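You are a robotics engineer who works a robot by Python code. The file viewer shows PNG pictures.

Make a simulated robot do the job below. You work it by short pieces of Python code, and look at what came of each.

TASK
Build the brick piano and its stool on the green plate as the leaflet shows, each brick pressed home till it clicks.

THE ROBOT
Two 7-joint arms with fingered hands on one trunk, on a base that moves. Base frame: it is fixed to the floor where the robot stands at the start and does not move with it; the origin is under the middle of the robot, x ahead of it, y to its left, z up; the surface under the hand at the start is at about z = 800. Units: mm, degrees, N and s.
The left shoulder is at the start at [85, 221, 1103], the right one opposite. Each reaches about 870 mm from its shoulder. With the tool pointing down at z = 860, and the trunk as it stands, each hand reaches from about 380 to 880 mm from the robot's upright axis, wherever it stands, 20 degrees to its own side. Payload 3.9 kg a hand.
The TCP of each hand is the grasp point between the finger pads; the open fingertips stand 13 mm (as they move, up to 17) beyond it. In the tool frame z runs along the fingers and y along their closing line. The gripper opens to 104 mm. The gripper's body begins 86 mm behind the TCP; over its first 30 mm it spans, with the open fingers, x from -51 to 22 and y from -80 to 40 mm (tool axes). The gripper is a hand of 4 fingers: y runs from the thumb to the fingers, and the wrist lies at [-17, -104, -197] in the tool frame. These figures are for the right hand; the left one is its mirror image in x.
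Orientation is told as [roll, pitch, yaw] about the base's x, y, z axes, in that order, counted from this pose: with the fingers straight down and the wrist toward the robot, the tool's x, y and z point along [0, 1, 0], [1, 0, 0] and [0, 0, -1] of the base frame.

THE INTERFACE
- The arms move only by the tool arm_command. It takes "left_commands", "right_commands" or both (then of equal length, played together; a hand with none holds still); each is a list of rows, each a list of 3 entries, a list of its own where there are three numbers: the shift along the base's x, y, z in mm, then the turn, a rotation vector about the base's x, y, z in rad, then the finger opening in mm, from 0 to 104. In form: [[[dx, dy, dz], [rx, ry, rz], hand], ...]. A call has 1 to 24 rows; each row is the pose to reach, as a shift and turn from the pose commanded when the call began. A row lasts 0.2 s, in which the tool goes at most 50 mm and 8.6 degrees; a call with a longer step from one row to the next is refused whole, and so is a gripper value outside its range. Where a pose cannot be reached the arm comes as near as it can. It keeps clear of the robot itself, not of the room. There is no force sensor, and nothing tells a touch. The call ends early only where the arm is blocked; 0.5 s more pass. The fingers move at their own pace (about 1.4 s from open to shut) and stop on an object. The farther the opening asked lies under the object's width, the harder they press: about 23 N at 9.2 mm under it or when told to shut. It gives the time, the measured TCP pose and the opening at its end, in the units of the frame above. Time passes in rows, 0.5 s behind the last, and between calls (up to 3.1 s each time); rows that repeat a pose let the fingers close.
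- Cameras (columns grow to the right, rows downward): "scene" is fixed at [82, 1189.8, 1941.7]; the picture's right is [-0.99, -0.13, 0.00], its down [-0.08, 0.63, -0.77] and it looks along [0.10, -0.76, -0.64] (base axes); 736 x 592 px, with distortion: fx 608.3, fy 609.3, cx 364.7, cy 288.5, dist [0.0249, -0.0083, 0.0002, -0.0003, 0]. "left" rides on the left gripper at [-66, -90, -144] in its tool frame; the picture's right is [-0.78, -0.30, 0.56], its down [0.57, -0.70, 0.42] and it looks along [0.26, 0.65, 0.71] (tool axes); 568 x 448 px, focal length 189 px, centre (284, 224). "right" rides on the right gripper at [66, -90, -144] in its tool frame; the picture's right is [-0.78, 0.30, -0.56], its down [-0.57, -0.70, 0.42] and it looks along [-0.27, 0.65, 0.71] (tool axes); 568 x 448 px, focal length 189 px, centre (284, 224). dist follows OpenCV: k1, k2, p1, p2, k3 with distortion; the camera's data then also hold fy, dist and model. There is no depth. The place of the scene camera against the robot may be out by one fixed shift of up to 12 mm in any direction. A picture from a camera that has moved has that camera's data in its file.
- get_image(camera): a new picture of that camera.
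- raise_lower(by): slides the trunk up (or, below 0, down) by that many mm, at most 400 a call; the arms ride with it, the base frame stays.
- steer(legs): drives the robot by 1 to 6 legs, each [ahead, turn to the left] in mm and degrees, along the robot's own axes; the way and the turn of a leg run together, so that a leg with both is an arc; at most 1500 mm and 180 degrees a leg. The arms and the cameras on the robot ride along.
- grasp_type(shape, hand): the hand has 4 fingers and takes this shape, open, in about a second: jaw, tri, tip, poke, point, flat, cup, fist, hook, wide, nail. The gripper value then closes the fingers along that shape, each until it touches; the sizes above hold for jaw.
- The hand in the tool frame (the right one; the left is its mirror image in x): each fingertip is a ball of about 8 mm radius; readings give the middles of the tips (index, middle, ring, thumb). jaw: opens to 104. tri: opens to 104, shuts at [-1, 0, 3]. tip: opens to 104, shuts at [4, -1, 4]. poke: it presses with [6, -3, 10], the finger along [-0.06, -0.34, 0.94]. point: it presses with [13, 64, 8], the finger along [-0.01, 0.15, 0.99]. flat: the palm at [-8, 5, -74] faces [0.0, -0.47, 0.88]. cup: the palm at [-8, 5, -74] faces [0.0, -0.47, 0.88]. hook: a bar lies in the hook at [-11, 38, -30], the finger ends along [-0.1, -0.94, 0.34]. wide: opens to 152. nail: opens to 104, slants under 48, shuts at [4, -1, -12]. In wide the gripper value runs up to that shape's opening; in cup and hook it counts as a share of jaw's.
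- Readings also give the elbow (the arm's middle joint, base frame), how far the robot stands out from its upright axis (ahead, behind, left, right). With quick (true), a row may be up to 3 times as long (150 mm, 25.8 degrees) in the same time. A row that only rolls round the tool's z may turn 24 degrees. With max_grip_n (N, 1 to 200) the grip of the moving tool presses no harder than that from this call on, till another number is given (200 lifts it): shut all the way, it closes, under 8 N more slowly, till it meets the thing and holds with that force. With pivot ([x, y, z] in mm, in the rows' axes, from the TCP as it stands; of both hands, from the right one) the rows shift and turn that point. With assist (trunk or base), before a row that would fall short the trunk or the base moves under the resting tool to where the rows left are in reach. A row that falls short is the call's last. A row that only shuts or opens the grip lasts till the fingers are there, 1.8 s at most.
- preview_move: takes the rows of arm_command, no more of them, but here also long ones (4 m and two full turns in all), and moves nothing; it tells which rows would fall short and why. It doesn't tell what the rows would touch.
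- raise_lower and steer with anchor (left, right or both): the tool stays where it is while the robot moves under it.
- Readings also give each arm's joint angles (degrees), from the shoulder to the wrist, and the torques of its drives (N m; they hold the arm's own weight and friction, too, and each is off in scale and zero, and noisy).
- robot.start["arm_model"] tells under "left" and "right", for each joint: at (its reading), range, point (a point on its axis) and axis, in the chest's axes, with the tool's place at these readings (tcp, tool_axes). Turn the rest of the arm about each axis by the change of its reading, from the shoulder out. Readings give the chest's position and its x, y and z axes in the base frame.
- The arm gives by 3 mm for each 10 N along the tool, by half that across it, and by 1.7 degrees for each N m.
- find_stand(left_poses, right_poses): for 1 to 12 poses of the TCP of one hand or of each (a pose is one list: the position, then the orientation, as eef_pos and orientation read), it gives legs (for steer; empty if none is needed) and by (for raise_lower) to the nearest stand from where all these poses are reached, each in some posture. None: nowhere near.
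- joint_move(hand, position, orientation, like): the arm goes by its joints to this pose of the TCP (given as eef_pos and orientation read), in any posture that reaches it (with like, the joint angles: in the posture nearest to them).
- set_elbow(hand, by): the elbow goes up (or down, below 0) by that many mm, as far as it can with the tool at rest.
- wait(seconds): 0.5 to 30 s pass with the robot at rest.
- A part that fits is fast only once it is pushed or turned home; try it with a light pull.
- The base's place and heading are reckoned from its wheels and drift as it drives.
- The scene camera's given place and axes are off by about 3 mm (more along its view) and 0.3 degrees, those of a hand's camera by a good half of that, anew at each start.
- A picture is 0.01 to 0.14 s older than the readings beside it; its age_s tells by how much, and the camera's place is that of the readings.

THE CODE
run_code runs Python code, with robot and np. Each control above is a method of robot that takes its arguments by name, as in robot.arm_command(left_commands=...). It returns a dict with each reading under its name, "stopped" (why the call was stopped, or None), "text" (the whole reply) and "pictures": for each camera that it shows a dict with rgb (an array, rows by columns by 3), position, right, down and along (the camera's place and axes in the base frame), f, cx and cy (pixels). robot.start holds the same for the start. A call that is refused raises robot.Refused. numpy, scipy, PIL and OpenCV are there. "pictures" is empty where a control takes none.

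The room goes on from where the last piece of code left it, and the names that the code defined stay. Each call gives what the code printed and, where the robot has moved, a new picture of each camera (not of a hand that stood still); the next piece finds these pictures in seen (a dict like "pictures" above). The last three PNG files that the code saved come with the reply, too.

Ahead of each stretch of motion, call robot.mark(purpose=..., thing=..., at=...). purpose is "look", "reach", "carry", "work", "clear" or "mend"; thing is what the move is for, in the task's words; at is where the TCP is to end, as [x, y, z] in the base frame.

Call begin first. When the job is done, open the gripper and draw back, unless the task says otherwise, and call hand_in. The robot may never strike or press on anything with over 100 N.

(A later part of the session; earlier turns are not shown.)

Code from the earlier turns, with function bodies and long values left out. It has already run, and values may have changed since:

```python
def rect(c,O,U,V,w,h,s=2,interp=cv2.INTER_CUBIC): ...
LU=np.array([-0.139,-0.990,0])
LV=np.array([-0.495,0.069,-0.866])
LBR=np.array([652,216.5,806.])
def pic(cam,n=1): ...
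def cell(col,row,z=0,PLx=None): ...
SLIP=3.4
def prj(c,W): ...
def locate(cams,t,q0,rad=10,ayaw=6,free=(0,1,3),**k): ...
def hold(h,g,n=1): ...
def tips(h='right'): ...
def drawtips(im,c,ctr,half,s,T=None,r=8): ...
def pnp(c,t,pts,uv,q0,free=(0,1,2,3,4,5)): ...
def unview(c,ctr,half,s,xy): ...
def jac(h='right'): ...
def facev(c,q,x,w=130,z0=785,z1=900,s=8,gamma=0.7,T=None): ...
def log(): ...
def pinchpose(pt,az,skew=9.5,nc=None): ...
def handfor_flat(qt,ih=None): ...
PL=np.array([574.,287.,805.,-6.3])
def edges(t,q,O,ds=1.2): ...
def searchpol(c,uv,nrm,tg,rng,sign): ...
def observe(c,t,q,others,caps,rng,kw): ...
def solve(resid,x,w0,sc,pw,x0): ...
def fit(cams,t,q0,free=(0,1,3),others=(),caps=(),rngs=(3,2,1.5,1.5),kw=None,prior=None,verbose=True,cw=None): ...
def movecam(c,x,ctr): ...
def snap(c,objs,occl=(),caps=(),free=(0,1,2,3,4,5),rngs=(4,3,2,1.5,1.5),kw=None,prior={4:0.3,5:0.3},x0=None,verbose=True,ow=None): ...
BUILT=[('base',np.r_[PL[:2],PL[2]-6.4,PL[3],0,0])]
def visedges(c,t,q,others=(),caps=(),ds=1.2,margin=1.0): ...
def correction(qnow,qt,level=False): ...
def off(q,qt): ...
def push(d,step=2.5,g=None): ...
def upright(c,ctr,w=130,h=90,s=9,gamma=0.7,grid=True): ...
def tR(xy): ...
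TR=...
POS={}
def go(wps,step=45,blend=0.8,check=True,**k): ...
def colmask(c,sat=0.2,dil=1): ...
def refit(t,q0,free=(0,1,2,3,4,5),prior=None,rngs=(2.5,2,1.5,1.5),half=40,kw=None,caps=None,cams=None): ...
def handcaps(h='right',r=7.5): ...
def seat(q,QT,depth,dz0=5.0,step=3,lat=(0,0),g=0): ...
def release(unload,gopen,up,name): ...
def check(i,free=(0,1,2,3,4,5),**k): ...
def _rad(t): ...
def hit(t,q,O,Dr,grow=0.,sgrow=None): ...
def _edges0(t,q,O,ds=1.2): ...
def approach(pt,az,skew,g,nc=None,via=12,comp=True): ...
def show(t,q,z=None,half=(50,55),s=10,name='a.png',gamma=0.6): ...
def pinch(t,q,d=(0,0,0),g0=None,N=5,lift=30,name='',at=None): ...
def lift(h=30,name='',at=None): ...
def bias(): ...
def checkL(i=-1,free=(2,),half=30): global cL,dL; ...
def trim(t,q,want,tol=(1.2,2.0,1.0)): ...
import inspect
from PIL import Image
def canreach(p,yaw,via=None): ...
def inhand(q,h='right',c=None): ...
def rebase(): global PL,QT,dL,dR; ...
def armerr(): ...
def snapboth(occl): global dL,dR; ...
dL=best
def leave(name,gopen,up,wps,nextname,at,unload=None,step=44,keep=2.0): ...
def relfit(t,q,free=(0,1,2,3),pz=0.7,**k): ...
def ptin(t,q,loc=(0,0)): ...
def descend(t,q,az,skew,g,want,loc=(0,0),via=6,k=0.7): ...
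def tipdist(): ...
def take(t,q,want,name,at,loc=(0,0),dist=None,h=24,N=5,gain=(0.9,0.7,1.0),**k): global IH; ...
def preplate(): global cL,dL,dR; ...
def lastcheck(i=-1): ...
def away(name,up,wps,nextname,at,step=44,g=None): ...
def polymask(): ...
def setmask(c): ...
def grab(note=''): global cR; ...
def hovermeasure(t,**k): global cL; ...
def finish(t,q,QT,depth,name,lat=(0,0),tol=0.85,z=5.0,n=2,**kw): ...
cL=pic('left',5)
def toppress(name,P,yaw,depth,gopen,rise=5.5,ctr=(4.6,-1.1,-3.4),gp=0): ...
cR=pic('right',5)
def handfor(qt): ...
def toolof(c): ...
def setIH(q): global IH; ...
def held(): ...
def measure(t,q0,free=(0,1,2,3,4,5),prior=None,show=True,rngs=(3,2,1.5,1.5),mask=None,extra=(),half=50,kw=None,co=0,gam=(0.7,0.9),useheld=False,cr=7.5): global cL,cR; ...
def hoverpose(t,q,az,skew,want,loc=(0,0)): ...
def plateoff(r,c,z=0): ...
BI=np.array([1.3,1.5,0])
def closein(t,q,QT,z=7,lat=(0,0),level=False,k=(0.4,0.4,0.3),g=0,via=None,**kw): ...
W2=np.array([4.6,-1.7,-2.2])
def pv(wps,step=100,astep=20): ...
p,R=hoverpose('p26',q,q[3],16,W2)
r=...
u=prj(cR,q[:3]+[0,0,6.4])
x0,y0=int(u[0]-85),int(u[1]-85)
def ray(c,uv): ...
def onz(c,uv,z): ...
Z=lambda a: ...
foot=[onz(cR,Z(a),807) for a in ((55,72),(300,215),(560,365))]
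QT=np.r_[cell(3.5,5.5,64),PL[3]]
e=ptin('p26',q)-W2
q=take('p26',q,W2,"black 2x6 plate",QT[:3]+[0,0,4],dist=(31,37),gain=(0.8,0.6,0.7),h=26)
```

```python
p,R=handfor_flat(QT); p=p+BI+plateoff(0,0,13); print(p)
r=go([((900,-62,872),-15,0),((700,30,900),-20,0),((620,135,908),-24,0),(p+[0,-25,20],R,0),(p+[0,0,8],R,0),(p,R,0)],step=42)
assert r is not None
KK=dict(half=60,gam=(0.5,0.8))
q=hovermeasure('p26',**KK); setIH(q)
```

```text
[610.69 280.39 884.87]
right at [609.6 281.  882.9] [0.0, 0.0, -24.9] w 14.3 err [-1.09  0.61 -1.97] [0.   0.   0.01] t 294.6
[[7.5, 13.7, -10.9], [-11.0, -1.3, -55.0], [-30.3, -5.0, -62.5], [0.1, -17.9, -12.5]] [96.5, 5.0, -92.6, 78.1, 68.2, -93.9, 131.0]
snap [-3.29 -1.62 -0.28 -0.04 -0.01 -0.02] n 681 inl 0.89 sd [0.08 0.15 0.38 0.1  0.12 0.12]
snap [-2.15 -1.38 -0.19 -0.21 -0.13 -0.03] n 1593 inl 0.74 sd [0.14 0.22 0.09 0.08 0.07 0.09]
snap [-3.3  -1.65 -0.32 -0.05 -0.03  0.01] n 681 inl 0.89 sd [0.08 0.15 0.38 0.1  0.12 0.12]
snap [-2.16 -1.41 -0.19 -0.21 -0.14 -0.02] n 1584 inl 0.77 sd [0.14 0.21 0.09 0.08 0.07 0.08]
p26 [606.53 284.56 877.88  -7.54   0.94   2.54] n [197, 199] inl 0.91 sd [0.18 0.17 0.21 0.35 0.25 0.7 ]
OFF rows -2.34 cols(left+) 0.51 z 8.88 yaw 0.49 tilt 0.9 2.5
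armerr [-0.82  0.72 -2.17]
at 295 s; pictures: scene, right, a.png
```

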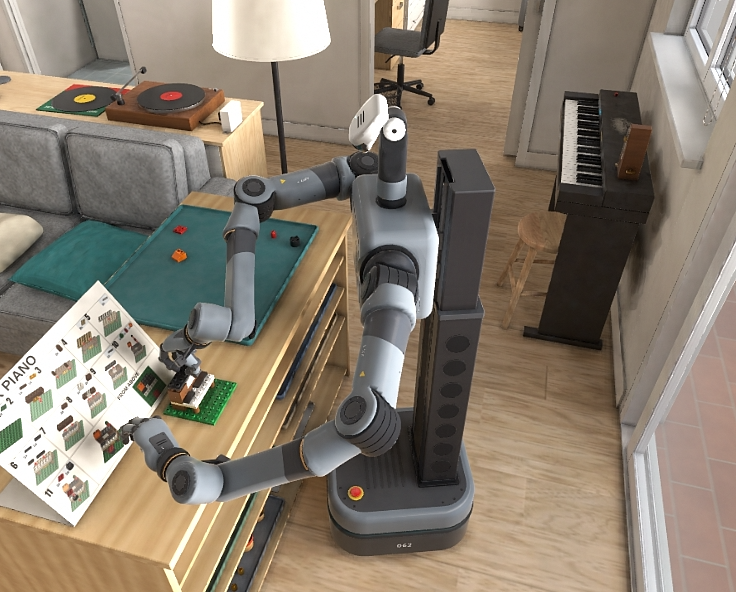

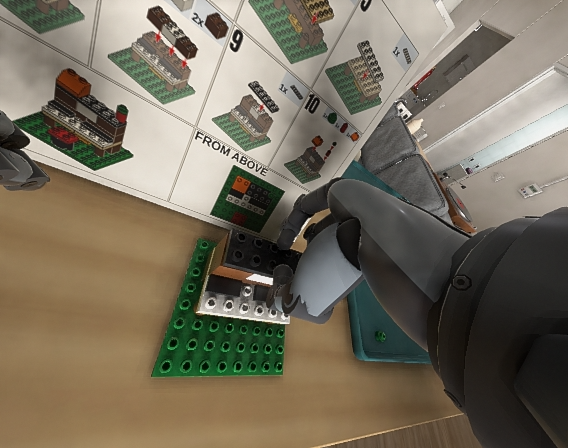

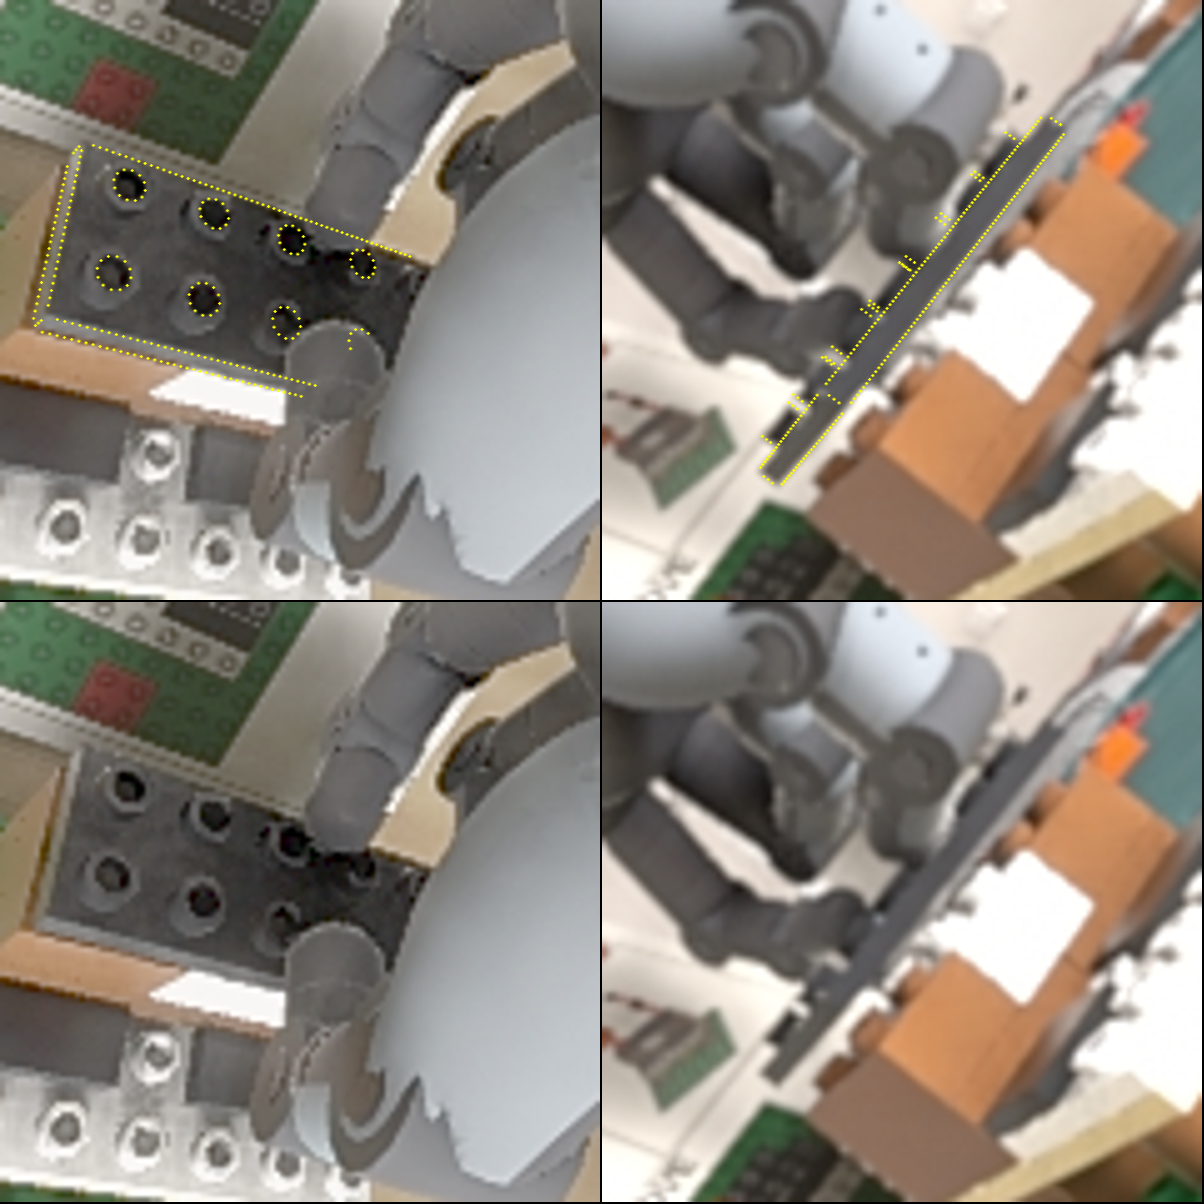

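```python
q,d=closein('p26',q,QT,z=6.2,level=True,k=(0.4,0.4,0.6),**KK)
q=finish('p26',q,QT,23,"black 2x6 plate",z=5.3,**KK)
```

```text
right at [609.4 280.9 879.2] [-0.2, -2.7, -25.3] w 14.3 err [-2.97  0.97 -1.9 ] [-0.06  0.03  0.08] t 295.2
snap [-3.43 -2.13 -0.56 -0.16 -0.02 -0.  ] n 680 inl 0.91 sd [0.08 0.15 0.34 0.09 0.12 0.12]
snap [-2.54 -1.03 -1.14 -0.12 -0.1  -0.05] n 1521 inl 0.79 sd [0.14 0.22 0.09 0.08 0.07 0.08]
p26 [607.85 285.01 874.39  -8.12  -0.15  -0.11] n [201, 198] inl 0.82 sd [0.19 0.19 0.23 0.37 0.3  0.7 ]
OFF rows -1.10 cols(left+) 1.13 z 5.39 yaw -0.08 tilt -0.1 -0.1
armerr [-2.04  1.74 -2.04]
right at [612.  281.1 880.1] [-0.2, -2.7, -25.3] w 14.3 err [-1.31  2.44 -0.9 ] [-0.06  0.03 -0.01] t 295.7
snap [-3.18 -1.7   0.9  -0.16 -0.06  0.03] n 692 inl 0.90 sd [0.08 0.15 0.35 0.09 0.12 0.12]
snap [-2.5  -1.09 -1.1  -0.11 -0.06 -0.02] n 1487 inl 0.80 sd [0.14 0.22 0.09 0.08 0.07 0.08]
p26 [609.5  283.59 875.65  -8.45   0.01  -0.22] n [198, 192] inl 0.77 sd [0.21 0.18 0.23 0.38 0.3  0.73]
OFF rows 0.73 cols(left+) -0.04 z 6.65 yaw -0.42 tilt 0.0 -0.2
armerr [-0.93  2.06 -1.59]
right at [609.6 280.2 871.6] [1.1, -3.0, -25.1] w 19.1 err [-3.    1.38 20.24] [ 0.99 -0.79 -0.16] t 298.2
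[[9.3, 14.8, -13.1], [-11.0, -1.3, -55.0], [-30.3, -5.0, -62.5], [0.1, -18.0, -14.8]] [1.15, 0.96, -1.6, 0.29, 3.16, 1.8, -0.45]
snap [-3.75 -1.03  0.15 -0.2  -0.04 -0.01] n 677 inl 0.90 sd [0.07 0.14 0.33 0.09 0.12 0.12]
snap [-2.3  -2.08 -0.64 -0.2  -0.14 -0.02] n 1413 inl 0.82 sd [0.14 0.22 0.1  0.08 0.07 0.08]
p26 [609.11 283.58 869.38  -7.95   0.09   0.4 ] n [201, 190] inl 0.82 sd [0.2  0.18 0.23 0.38 0.3  0.68]
OFF rows 0.35 cols(left+) -0.11 z 0.38 yaw 0.08 tilt 0.1 0.4
at 298 s; pictures: scene, right, left, a.png
```

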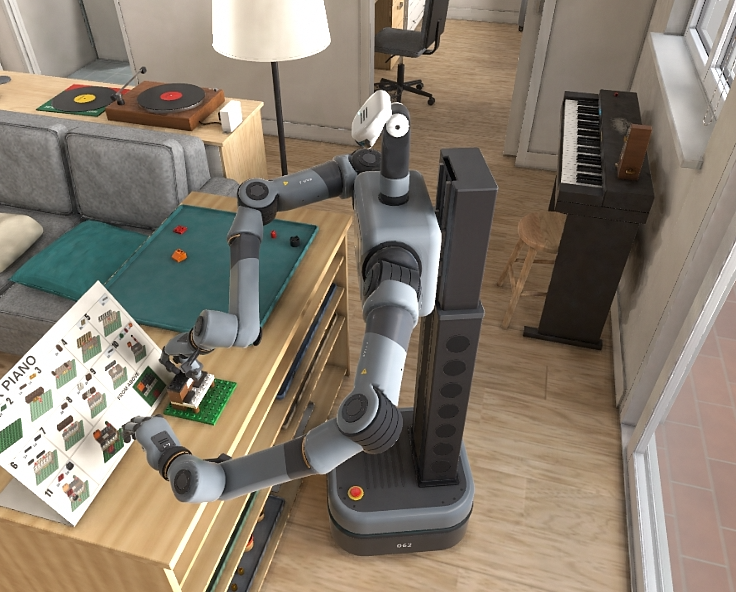

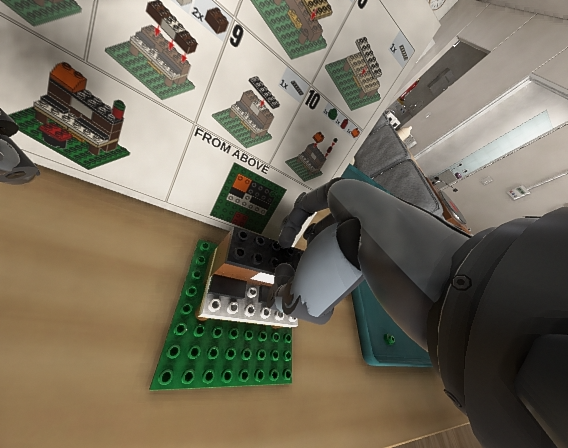

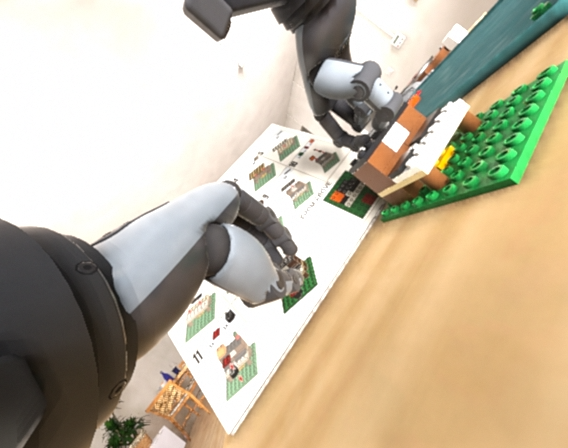

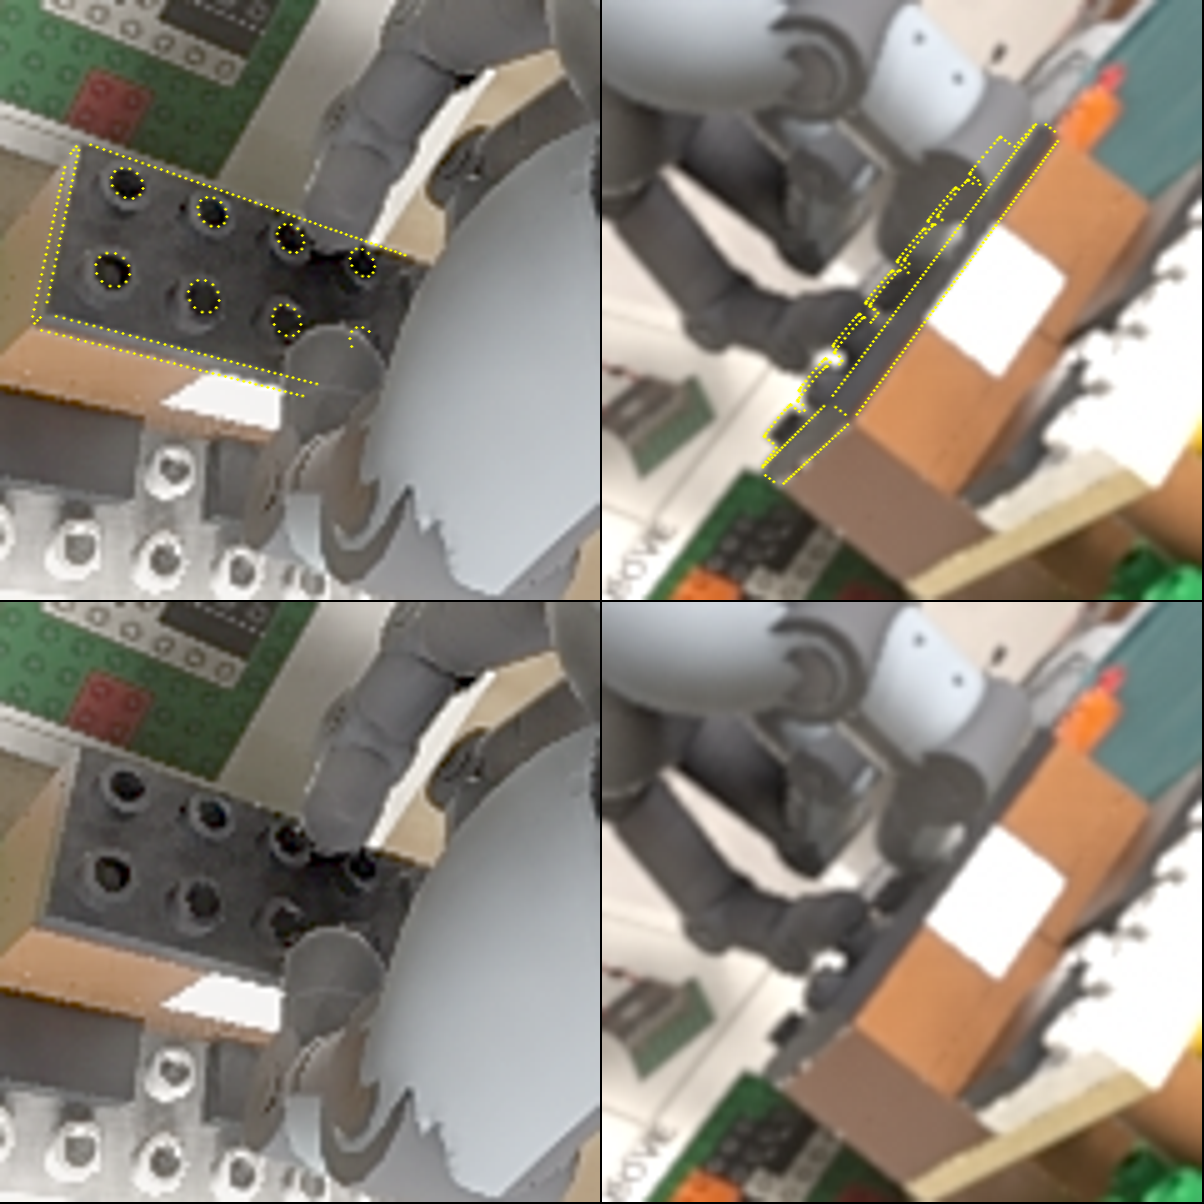

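```python
cL0=cL; dL0=dL
r=push(5)
q=measure('p26',q,**KK); off(q,QT)
Image.fromarray(np.hstack([upright(dL0,cell(1.5,5.5,60),70,45,9),upright(dL,cell(1.5,5.5,60),70,45,9)])).save('b.png')
c=pic('right',6)
im=Image.fromarray(((c['rgb']/255.)**0.7*255).astype(np.uint8))
a=im.crop((195,70,375,240)).resize((1080,1020),Image.BICUBIC); b=im.crop((0,40,150,190)).resize((1020,1020),Image.BICUBIC)
Image.fromarray(np.hstack([np.array(b),np.array(a)])).save('c.png')
```

```text
right at [611.2 280.2 869.8] [1.3, -3.1, -25.1] w 20.0 err [-1.4   1.38 23.44] [ 1.13 -0.96 -0.15] t 298.9
[[9.3, 14.8, -13.1], [-11.0, -1.3, -55.0], [-30.3, -5.0, -62.5], [0.1, -16.1, -16.4]] [-1.86, -0.07, -3.67, -0.4, 3.55, 2.31, -0.43] [ 0.46  0.17  0.24 -0.1  -0.15 -0.07  0.01]
snap [-2.21 -0.86  1.16 -0.28 -0.01 -0.02] n 675 inl 0.89 sd [0.07 0.14 0.33 0.09 0.12 0.12]
snap [-1.14 -2.28 -1.03 -0.09 -0.01 -0.12] n 1451 inl 0.79 sd [0.15 0.22 0.1  0.08 0.07 0.09]
p26 [609.03 283.71 869.22  -7.97  -0.01   1.4 ] n [196, 179] inl 0.80 sd [0.21 0.19 0.23 0.4  0.31 0.71]
OFF rows 0.25 cols(left+) 0.01 z 0.22 yaw 0.07 tilt -0.0 1.4
at 299 s; pictures: scene, a.png, b.png
```

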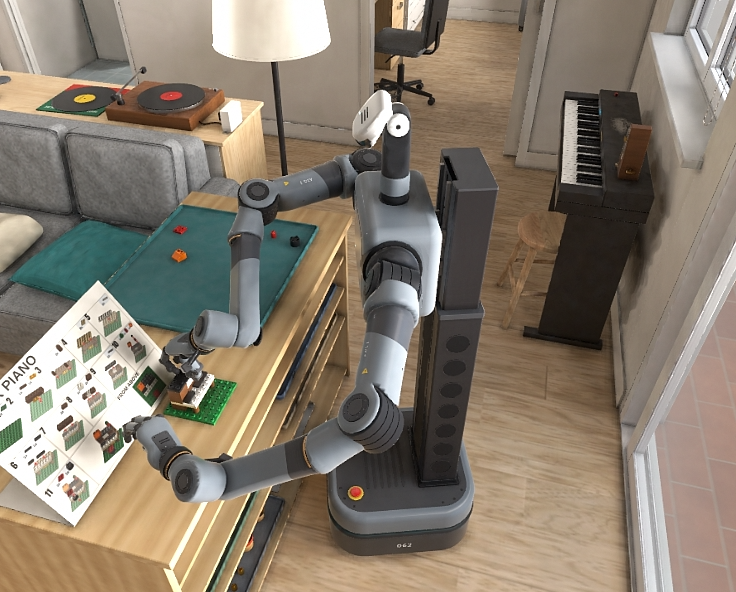

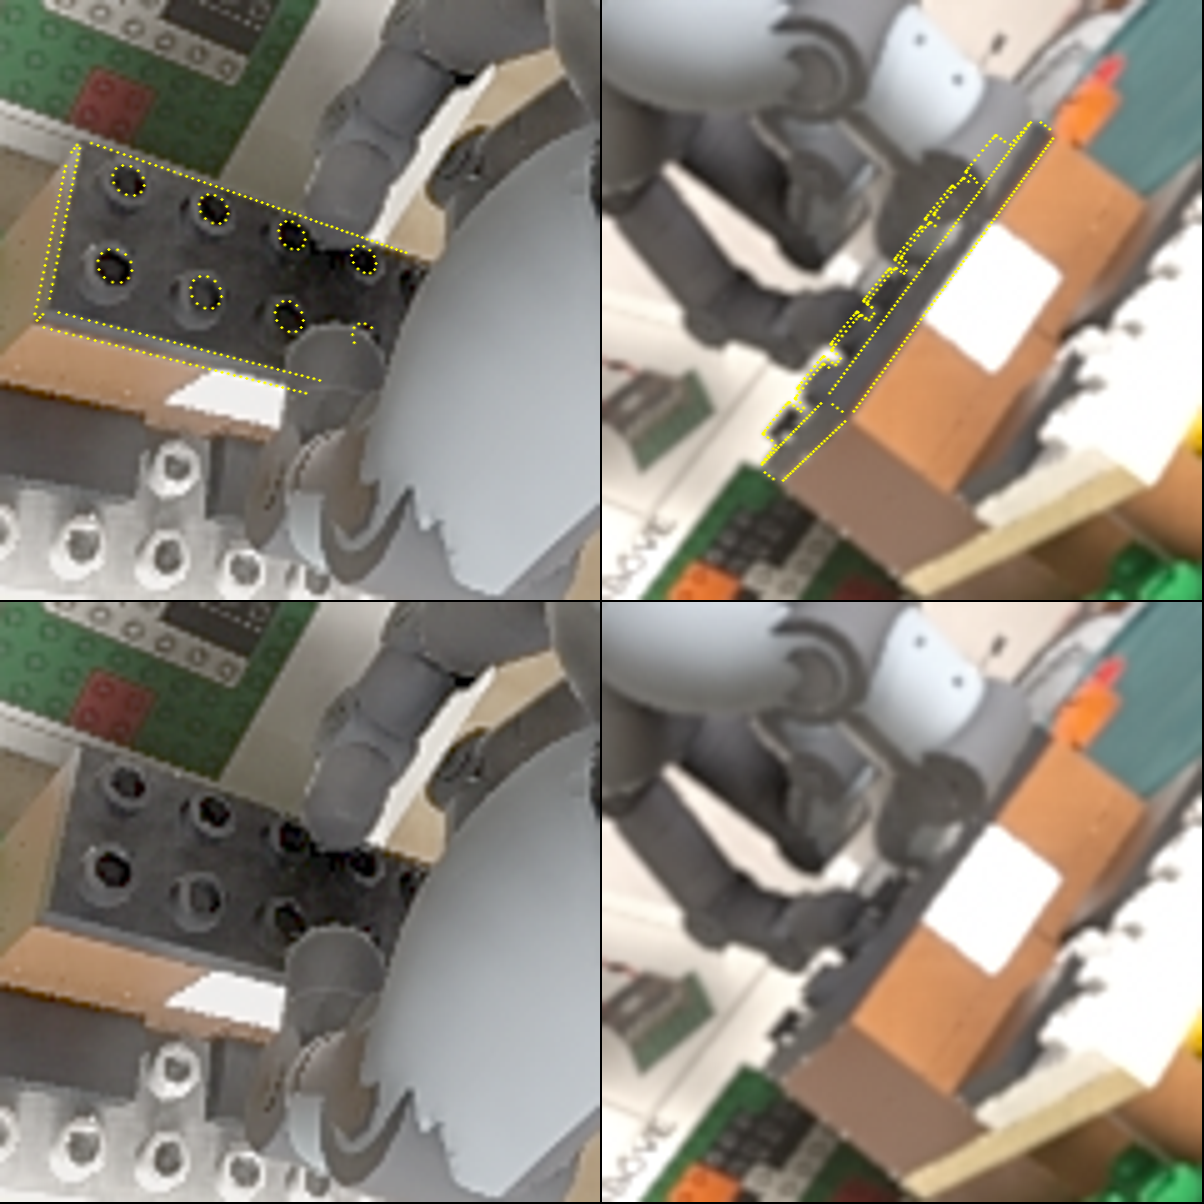

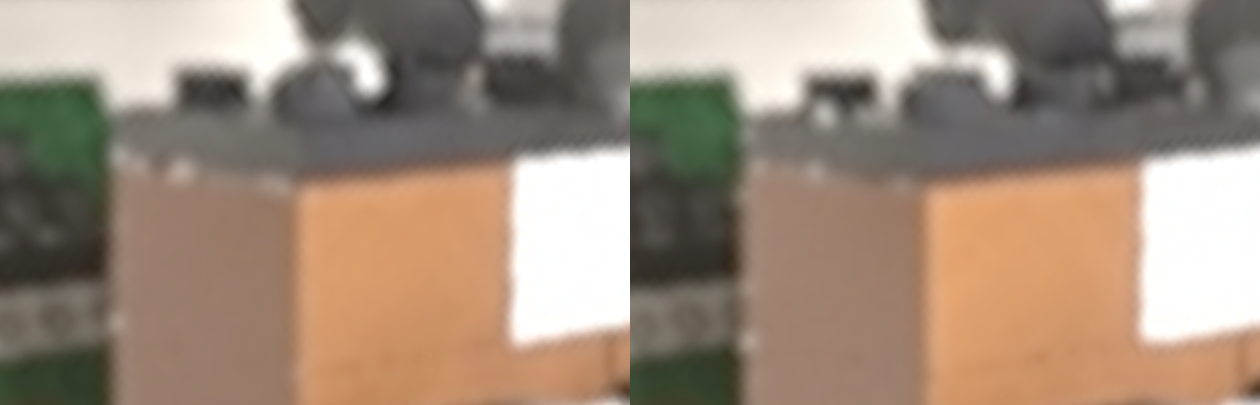

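```python
a=im.crop((195,70,375,240)).resize((1080,1020),Image.BICUBIC); a.save('a.png')
b=im.crop((0,40,150,190)).resize((900,900),Image.BICUBIC); b.save('b.png')
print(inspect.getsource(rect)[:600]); print(LBR,LU,LV)
```

```text
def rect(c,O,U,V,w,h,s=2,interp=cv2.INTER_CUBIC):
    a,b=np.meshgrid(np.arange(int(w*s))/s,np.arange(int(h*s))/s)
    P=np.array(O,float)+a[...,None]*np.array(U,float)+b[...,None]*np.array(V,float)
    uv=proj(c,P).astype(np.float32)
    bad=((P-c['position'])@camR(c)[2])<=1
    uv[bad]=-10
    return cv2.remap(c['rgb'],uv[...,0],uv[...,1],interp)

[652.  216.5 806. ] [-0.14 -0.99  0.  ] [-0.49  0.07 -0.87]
at 299 s; pictures: a.png, b.png
```

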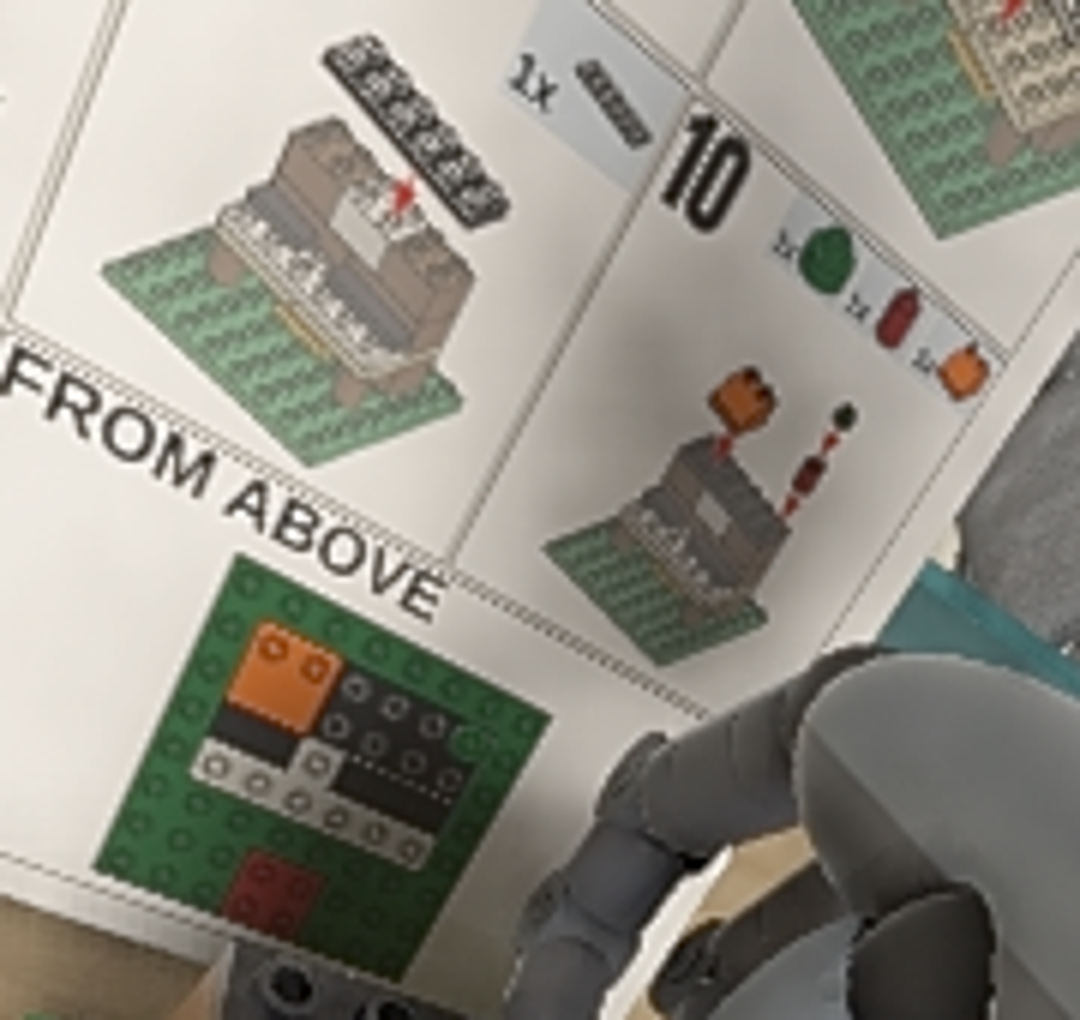

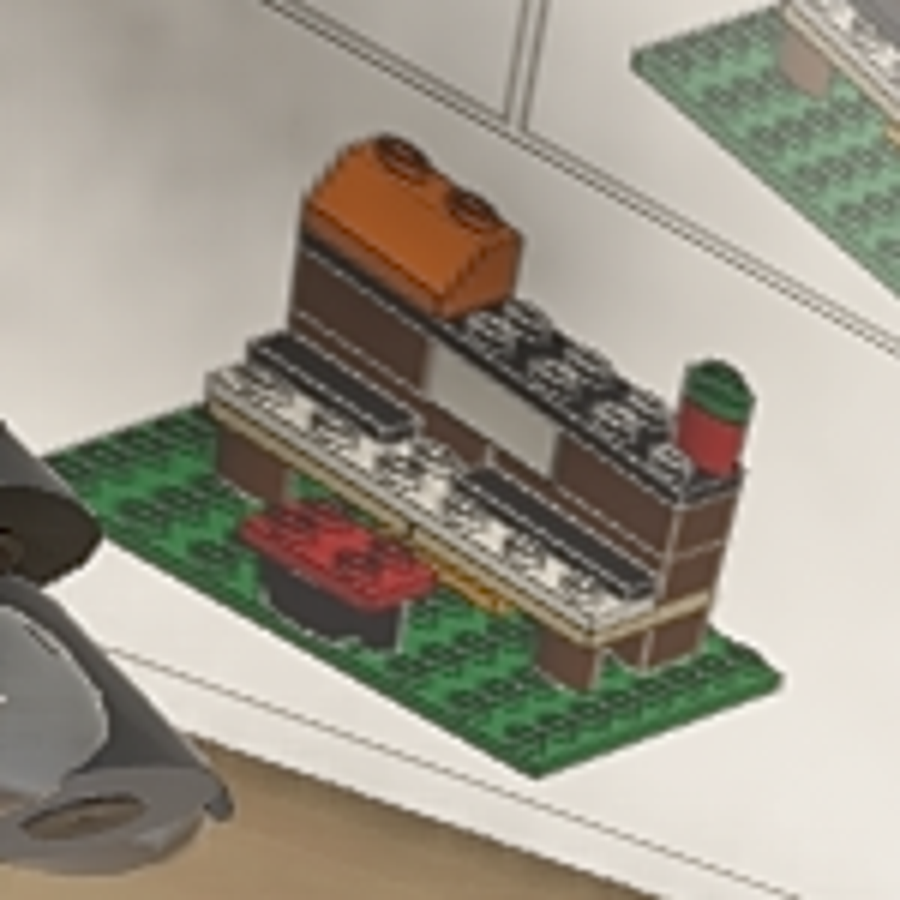

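```python
BUILT.append(('p26',np.r_[QT,0,0]))
q=POS['ora'].copy(); MASKMODE='gray'
WS=np.array([4.5,-1.6,-2.7]); LS=(8,0)
p,R=hoverpose('s22',q,q[3]+90,12.5,WS,LS); print(p)
r=leave("black 2x6 plate",25,15,[((606,240,900),-27,27),((625,110,898),-35,30),(p+[-25,40,46],R,30),(p+[0,0,30],R,30),(p+[0,0,14],R,30)],"orange slope brick",p,keep=3)
assert r is not None
grab(); q=locate([cR],'s22',q,9,8,caps=handcaps()); q=relfit('s22',q); print(ptin('s22',q,LS),armerr()); show('s22',q,half=(45,45),s=9,gamma=0.7)
preplate(); lastcheck()
```

```text
[ 815.46 -239.86  823.5 ]
right at [610.6 279.3 888.1] [-0.2, -2.8, -25.0] w 24.7 err [-2.    0.48  2.3 ] [-0.1  -0.06 -0.12] t 301.2
right at [ 815.2 -241.1  839.7] [-0.1, -0.2, -46.3] w 29.7 err [-0.26 -1.24  2.2 ] [-0.21 -0.07  0.35] t 304.7
[[9.4, 20.8, -12.2], [-11.2, -2.6, -45.8], [-29.7, -7.3, -54.1], [-0.5, -22.4, -13.0]] [78.9, 71.8, -103.5, 96.7, 54.4, -67.9, 115.6]
s22 [ 823.72 -230.01  807.   -124.57    0.      0.  ] n [156] inl 0.88 sd [0.23 0.27 1.36]
s22 [ 823.72 -230.04  806.96 -124.58    0.      0.  ] n [155] inl 0.89 sd [0.24 0.39 0.45 1.35]
[ 5.63 -0.62 12.46] [-0.09 -1.15  1.66]
snap [-2.97 -0.64 -0.13 -0.51 -0.03 -0.04] n 1766 inl 0.74 sd [0.13 0.2  0.08 0.08 0.07 0.09]
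PL [578.55 287.74 805.    -7.62]
p26 [610.27 283.5  869.56  -7.62  -0.02   0.12] n [354] inl 0.67 sd [0.23 0.22 0.8 ]
OFF rows 0.00 cols(left+) 0.00 z 0.56 yaw 0.00 tilt -0.0 0.1
at 305 s; pictures: scene, right, left, a.png
```

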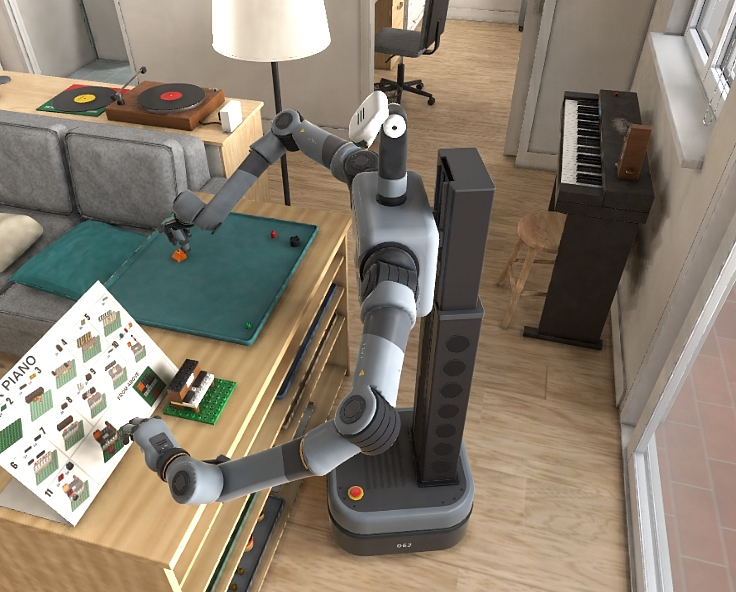

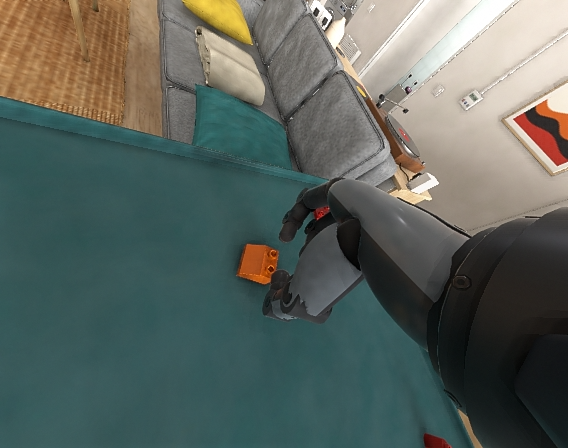

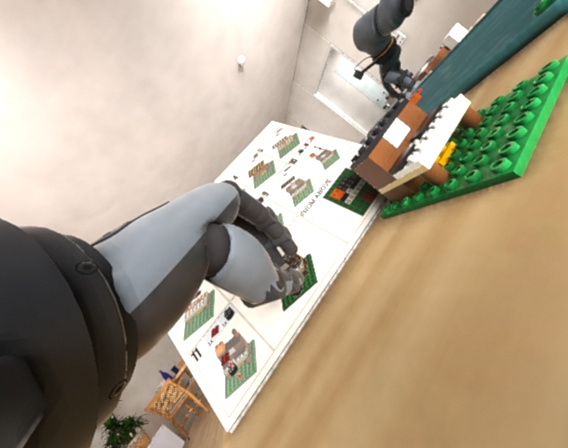

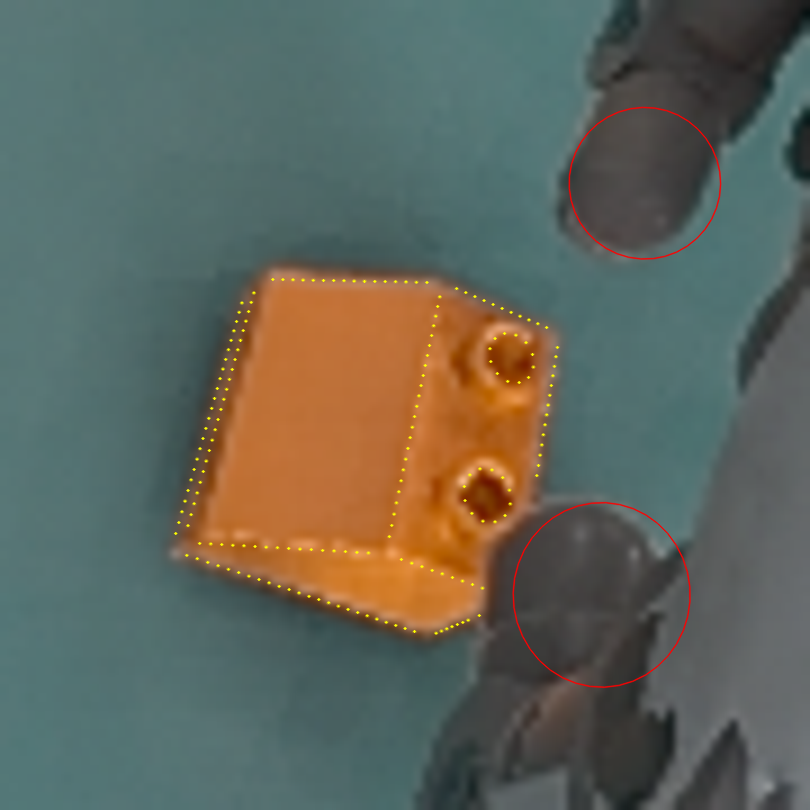

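```python
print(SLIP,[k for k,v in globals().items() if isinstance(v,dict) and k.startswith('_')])
SLIP=6.4
for k,v in list(globals().items()):
    if callable(v) and hasattr(v,'cache_clear'): v.cache_clear(); print('cleared',k)
    if isinstance(v,dict) and k not in('TY','POS','RAD','TR') and not k.startswith('__'):
        for kk in [kk for kk in v if (isinstance(kk,tuple) and 's22' in kk) or kk=='s22']: print('drop',k,kk); del v[kk]
q=relfit('s22',q)
q=descend('s22',q,q[3]+90,12.5,30,WS,LS,via=7,k=0.5); show('s22',q,half=(45,45),s=9,gamma=0.7)
```

```text
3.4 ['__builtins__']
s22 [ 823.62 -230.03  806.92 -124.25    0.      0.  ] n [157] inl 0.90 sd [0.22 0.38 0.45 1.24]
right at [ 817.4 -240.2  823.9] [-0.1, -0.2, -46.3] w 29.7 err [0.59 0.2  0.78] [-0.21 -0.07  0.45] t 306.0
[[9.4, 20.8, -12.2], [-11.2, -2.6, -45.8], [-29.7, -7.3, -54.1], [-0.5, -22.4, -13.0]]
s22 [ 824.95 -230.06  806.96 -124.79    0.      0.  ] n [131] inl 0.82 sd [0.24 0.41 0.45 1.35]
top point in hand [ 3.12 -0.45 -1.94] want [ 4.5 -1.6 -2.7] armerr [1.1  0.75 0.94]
at 306 s; pictures: scene, right, a.png
```

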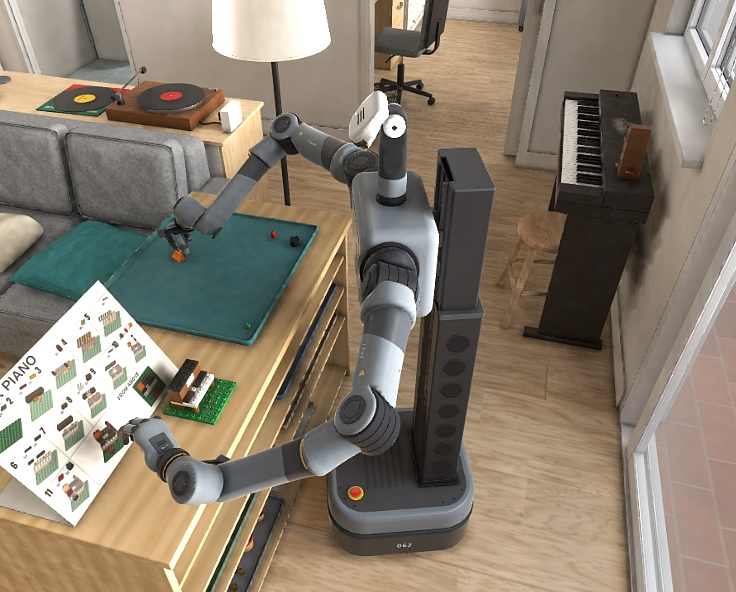

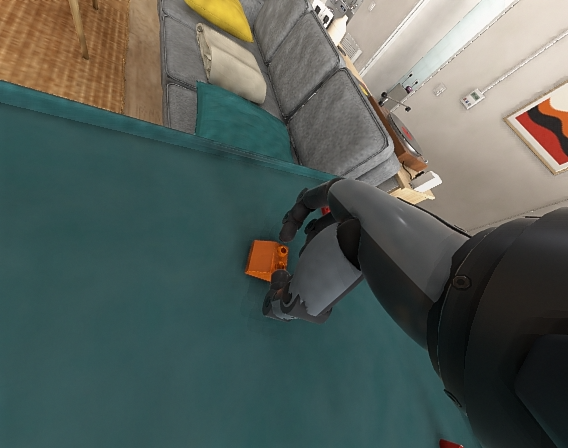

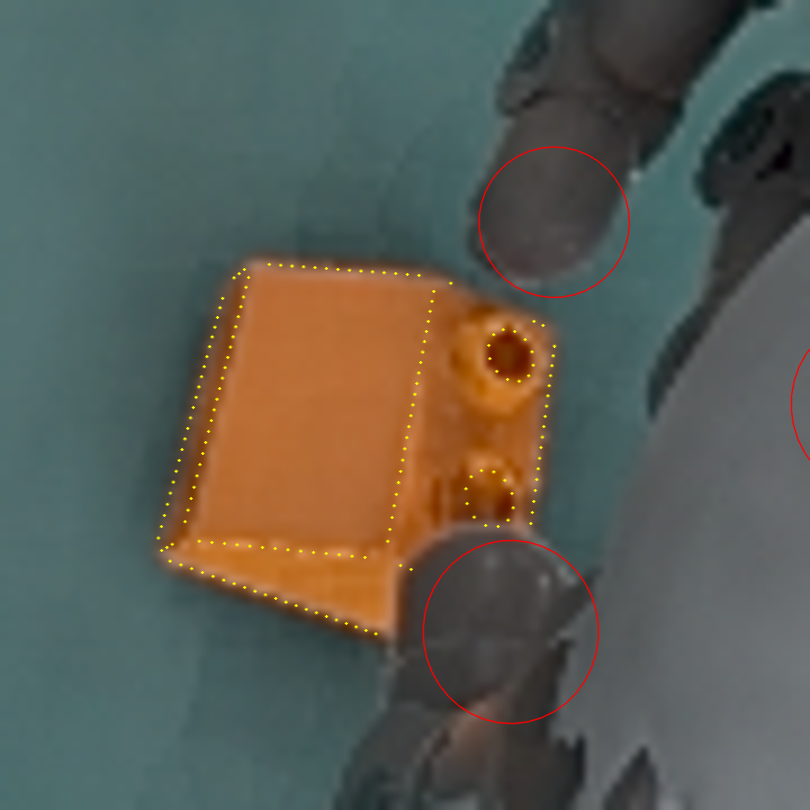

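```python
QT=np.r_[cell(1.5,5.5,70.4),PL[3]]
q=take('s22',q,WS,"orange slope brick",QT[:3]+[0,0,18],LS,dist=(33,40),gain=(0.95,0.6,0.8),h=20); show('s22',q,half=(45,45),s=9,gamma=0.7)
```

```text
trim [-0.47 -1.41 -0.6 ]
right at [ 816.9 -241.3  825. ] [-0.1, -0.2, -46.3] w 20.0 err [0.55 0.51 2.48] [-0.21 -0.07  0.45] t 307.5
[[8.9, 15.9, -12.1], [-10.8, -3.7, -51.1], [-30.1, -6.8, -59.2], [-0.3, -19.9, -12.8]] [16.03, 6.01, 7.88, -1.46, -1.02, -0.39, 0.02]
tip distance 37.0
s22 [ 823.84 -228.99  806.89 -123.64    0.06    0.01] n [135] inl 0.79 sd [0.28 0.43 0.45 1.46 0.63 0.63]
top point in hand [ 5.07 -2.03 -2.67]
right at [ 818.2 -241.4  842.7] [-0.1, -0.2, -46.3] w 19.3 err [1.85 0.41 0.18] [-0.21 -0.07  0.45] t 308.6
[[8.9, 15.9, -12.1], [-10.3, -3.2, -55.8], [-30.3, -6.3, -63.4], [-0.3, -19.9, -12.8]]
tip distance 37.0
s22 [ 824.79 -229.66  826.01 -123.25   -0.29   -1.18] n [130] inl 0.83 sd [0.43 0.63 0.63 1.67 1.87 1.96]
top point in hand [ 5.48 -1.87 -2.86]
at 309 s; pictures: scene, right, a.png
```

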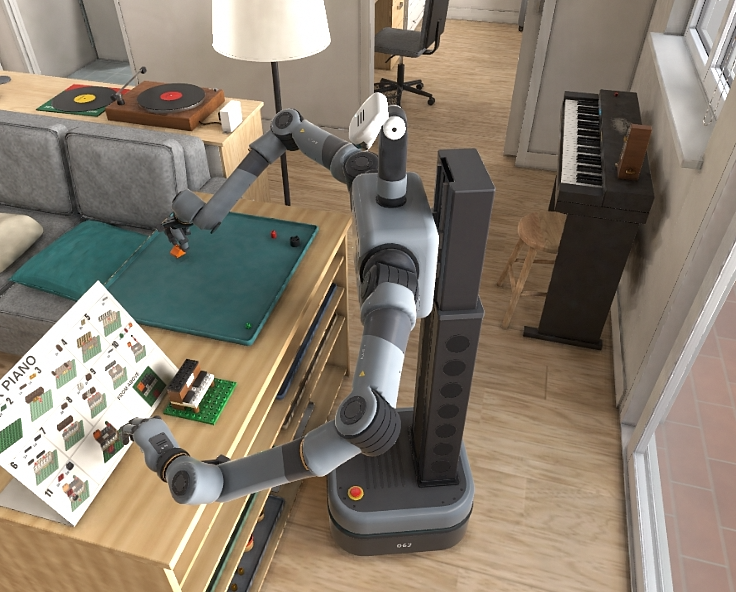

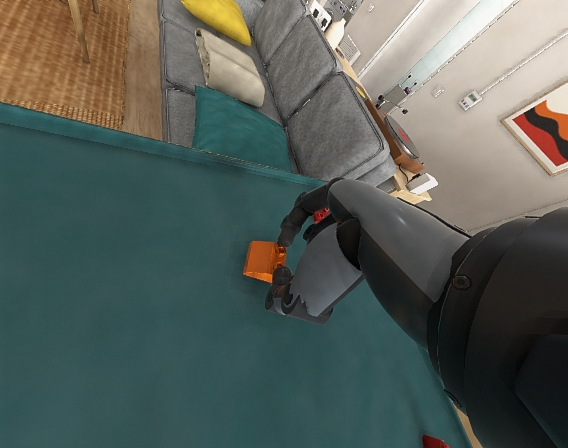

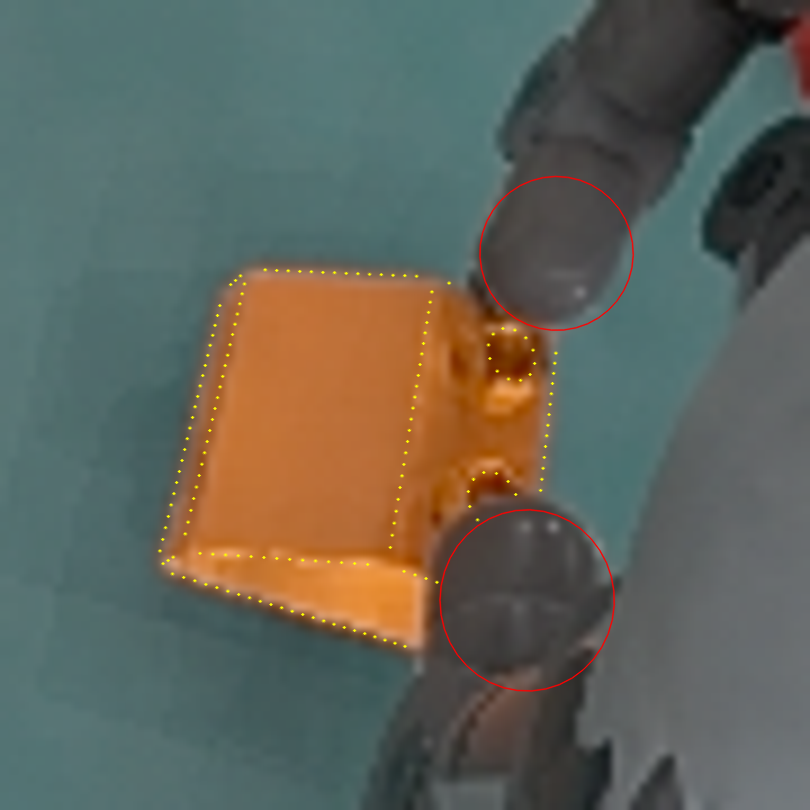

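```python
p,R=handfor_flat(QT); p=p+BI+plateoff(0,0,14); print(p)
r=go([((795,-205,880),-36,0),((630,115,925),42,0),(p+[0,-25,18],R,0),(p+[0,0,8],R,0),(p,R,0)],step=38)
assert r is not None
SK=dict(half=37,gam=(0.8,1.0))
q=hovermeasure('s22',**SK); setIH(q)
```

```text
[629.2  315.67 905.89]
right at [627.5 316.  908.9] [-0.1, -0.3, 69.5] w 19.3 err [-1.7   0.33  3.01] [ 0.25 -0.2   0.17] t 313.4
[[8.9, 15.9, -12.1], [-10.3, -3.2, -55.8], [-30.3, -6.3, -63.4], [-0.3, -19.9, -12.8]] [98.1, 24.0, -96.1, 87.6, 78.7, -35.3, 36.5]
snap [-1.25 -0.36  0.62 -0.15  0.02 -0.  ] n 729 inl 0.92 sd [0.08 0.1  0.36 0.09 0.12 0.13]
snap [-1.52 -1.08 -0.15 -0.1  -0.05 -0.06] n 1759 inl 0.73 sd [0.13 0.2  0.08 0.08 0.07 0.08]
snap [-1.25 -0.36  0.62 -0.15  0.02 -0.  ] n 729 inl 0.92 sd [0.08 0.1  0.36 0.09 0.12 0.13]
snap [-1.5  -1.11 -0.16 -0.09 -0.05 -0.07] n 1759 inl 0.73 sd [0.13 0.2  0.08 0.08 0.07 0.08]
s22 [612.75 317.62 892.13  -6.82  -0.7   -0.88] n [121, 144] inl 0.79 sd [0.23 0.24 0.21 0.73 0.72 0.98]
OFF rows -2.07 cols(left+) 2.15 z 16.73 yaw 0.80 tilt -0.7 -0.9
armerr [-2.06  1.32  3.16]
at 313 s; pictures: scene, right, a.png
```

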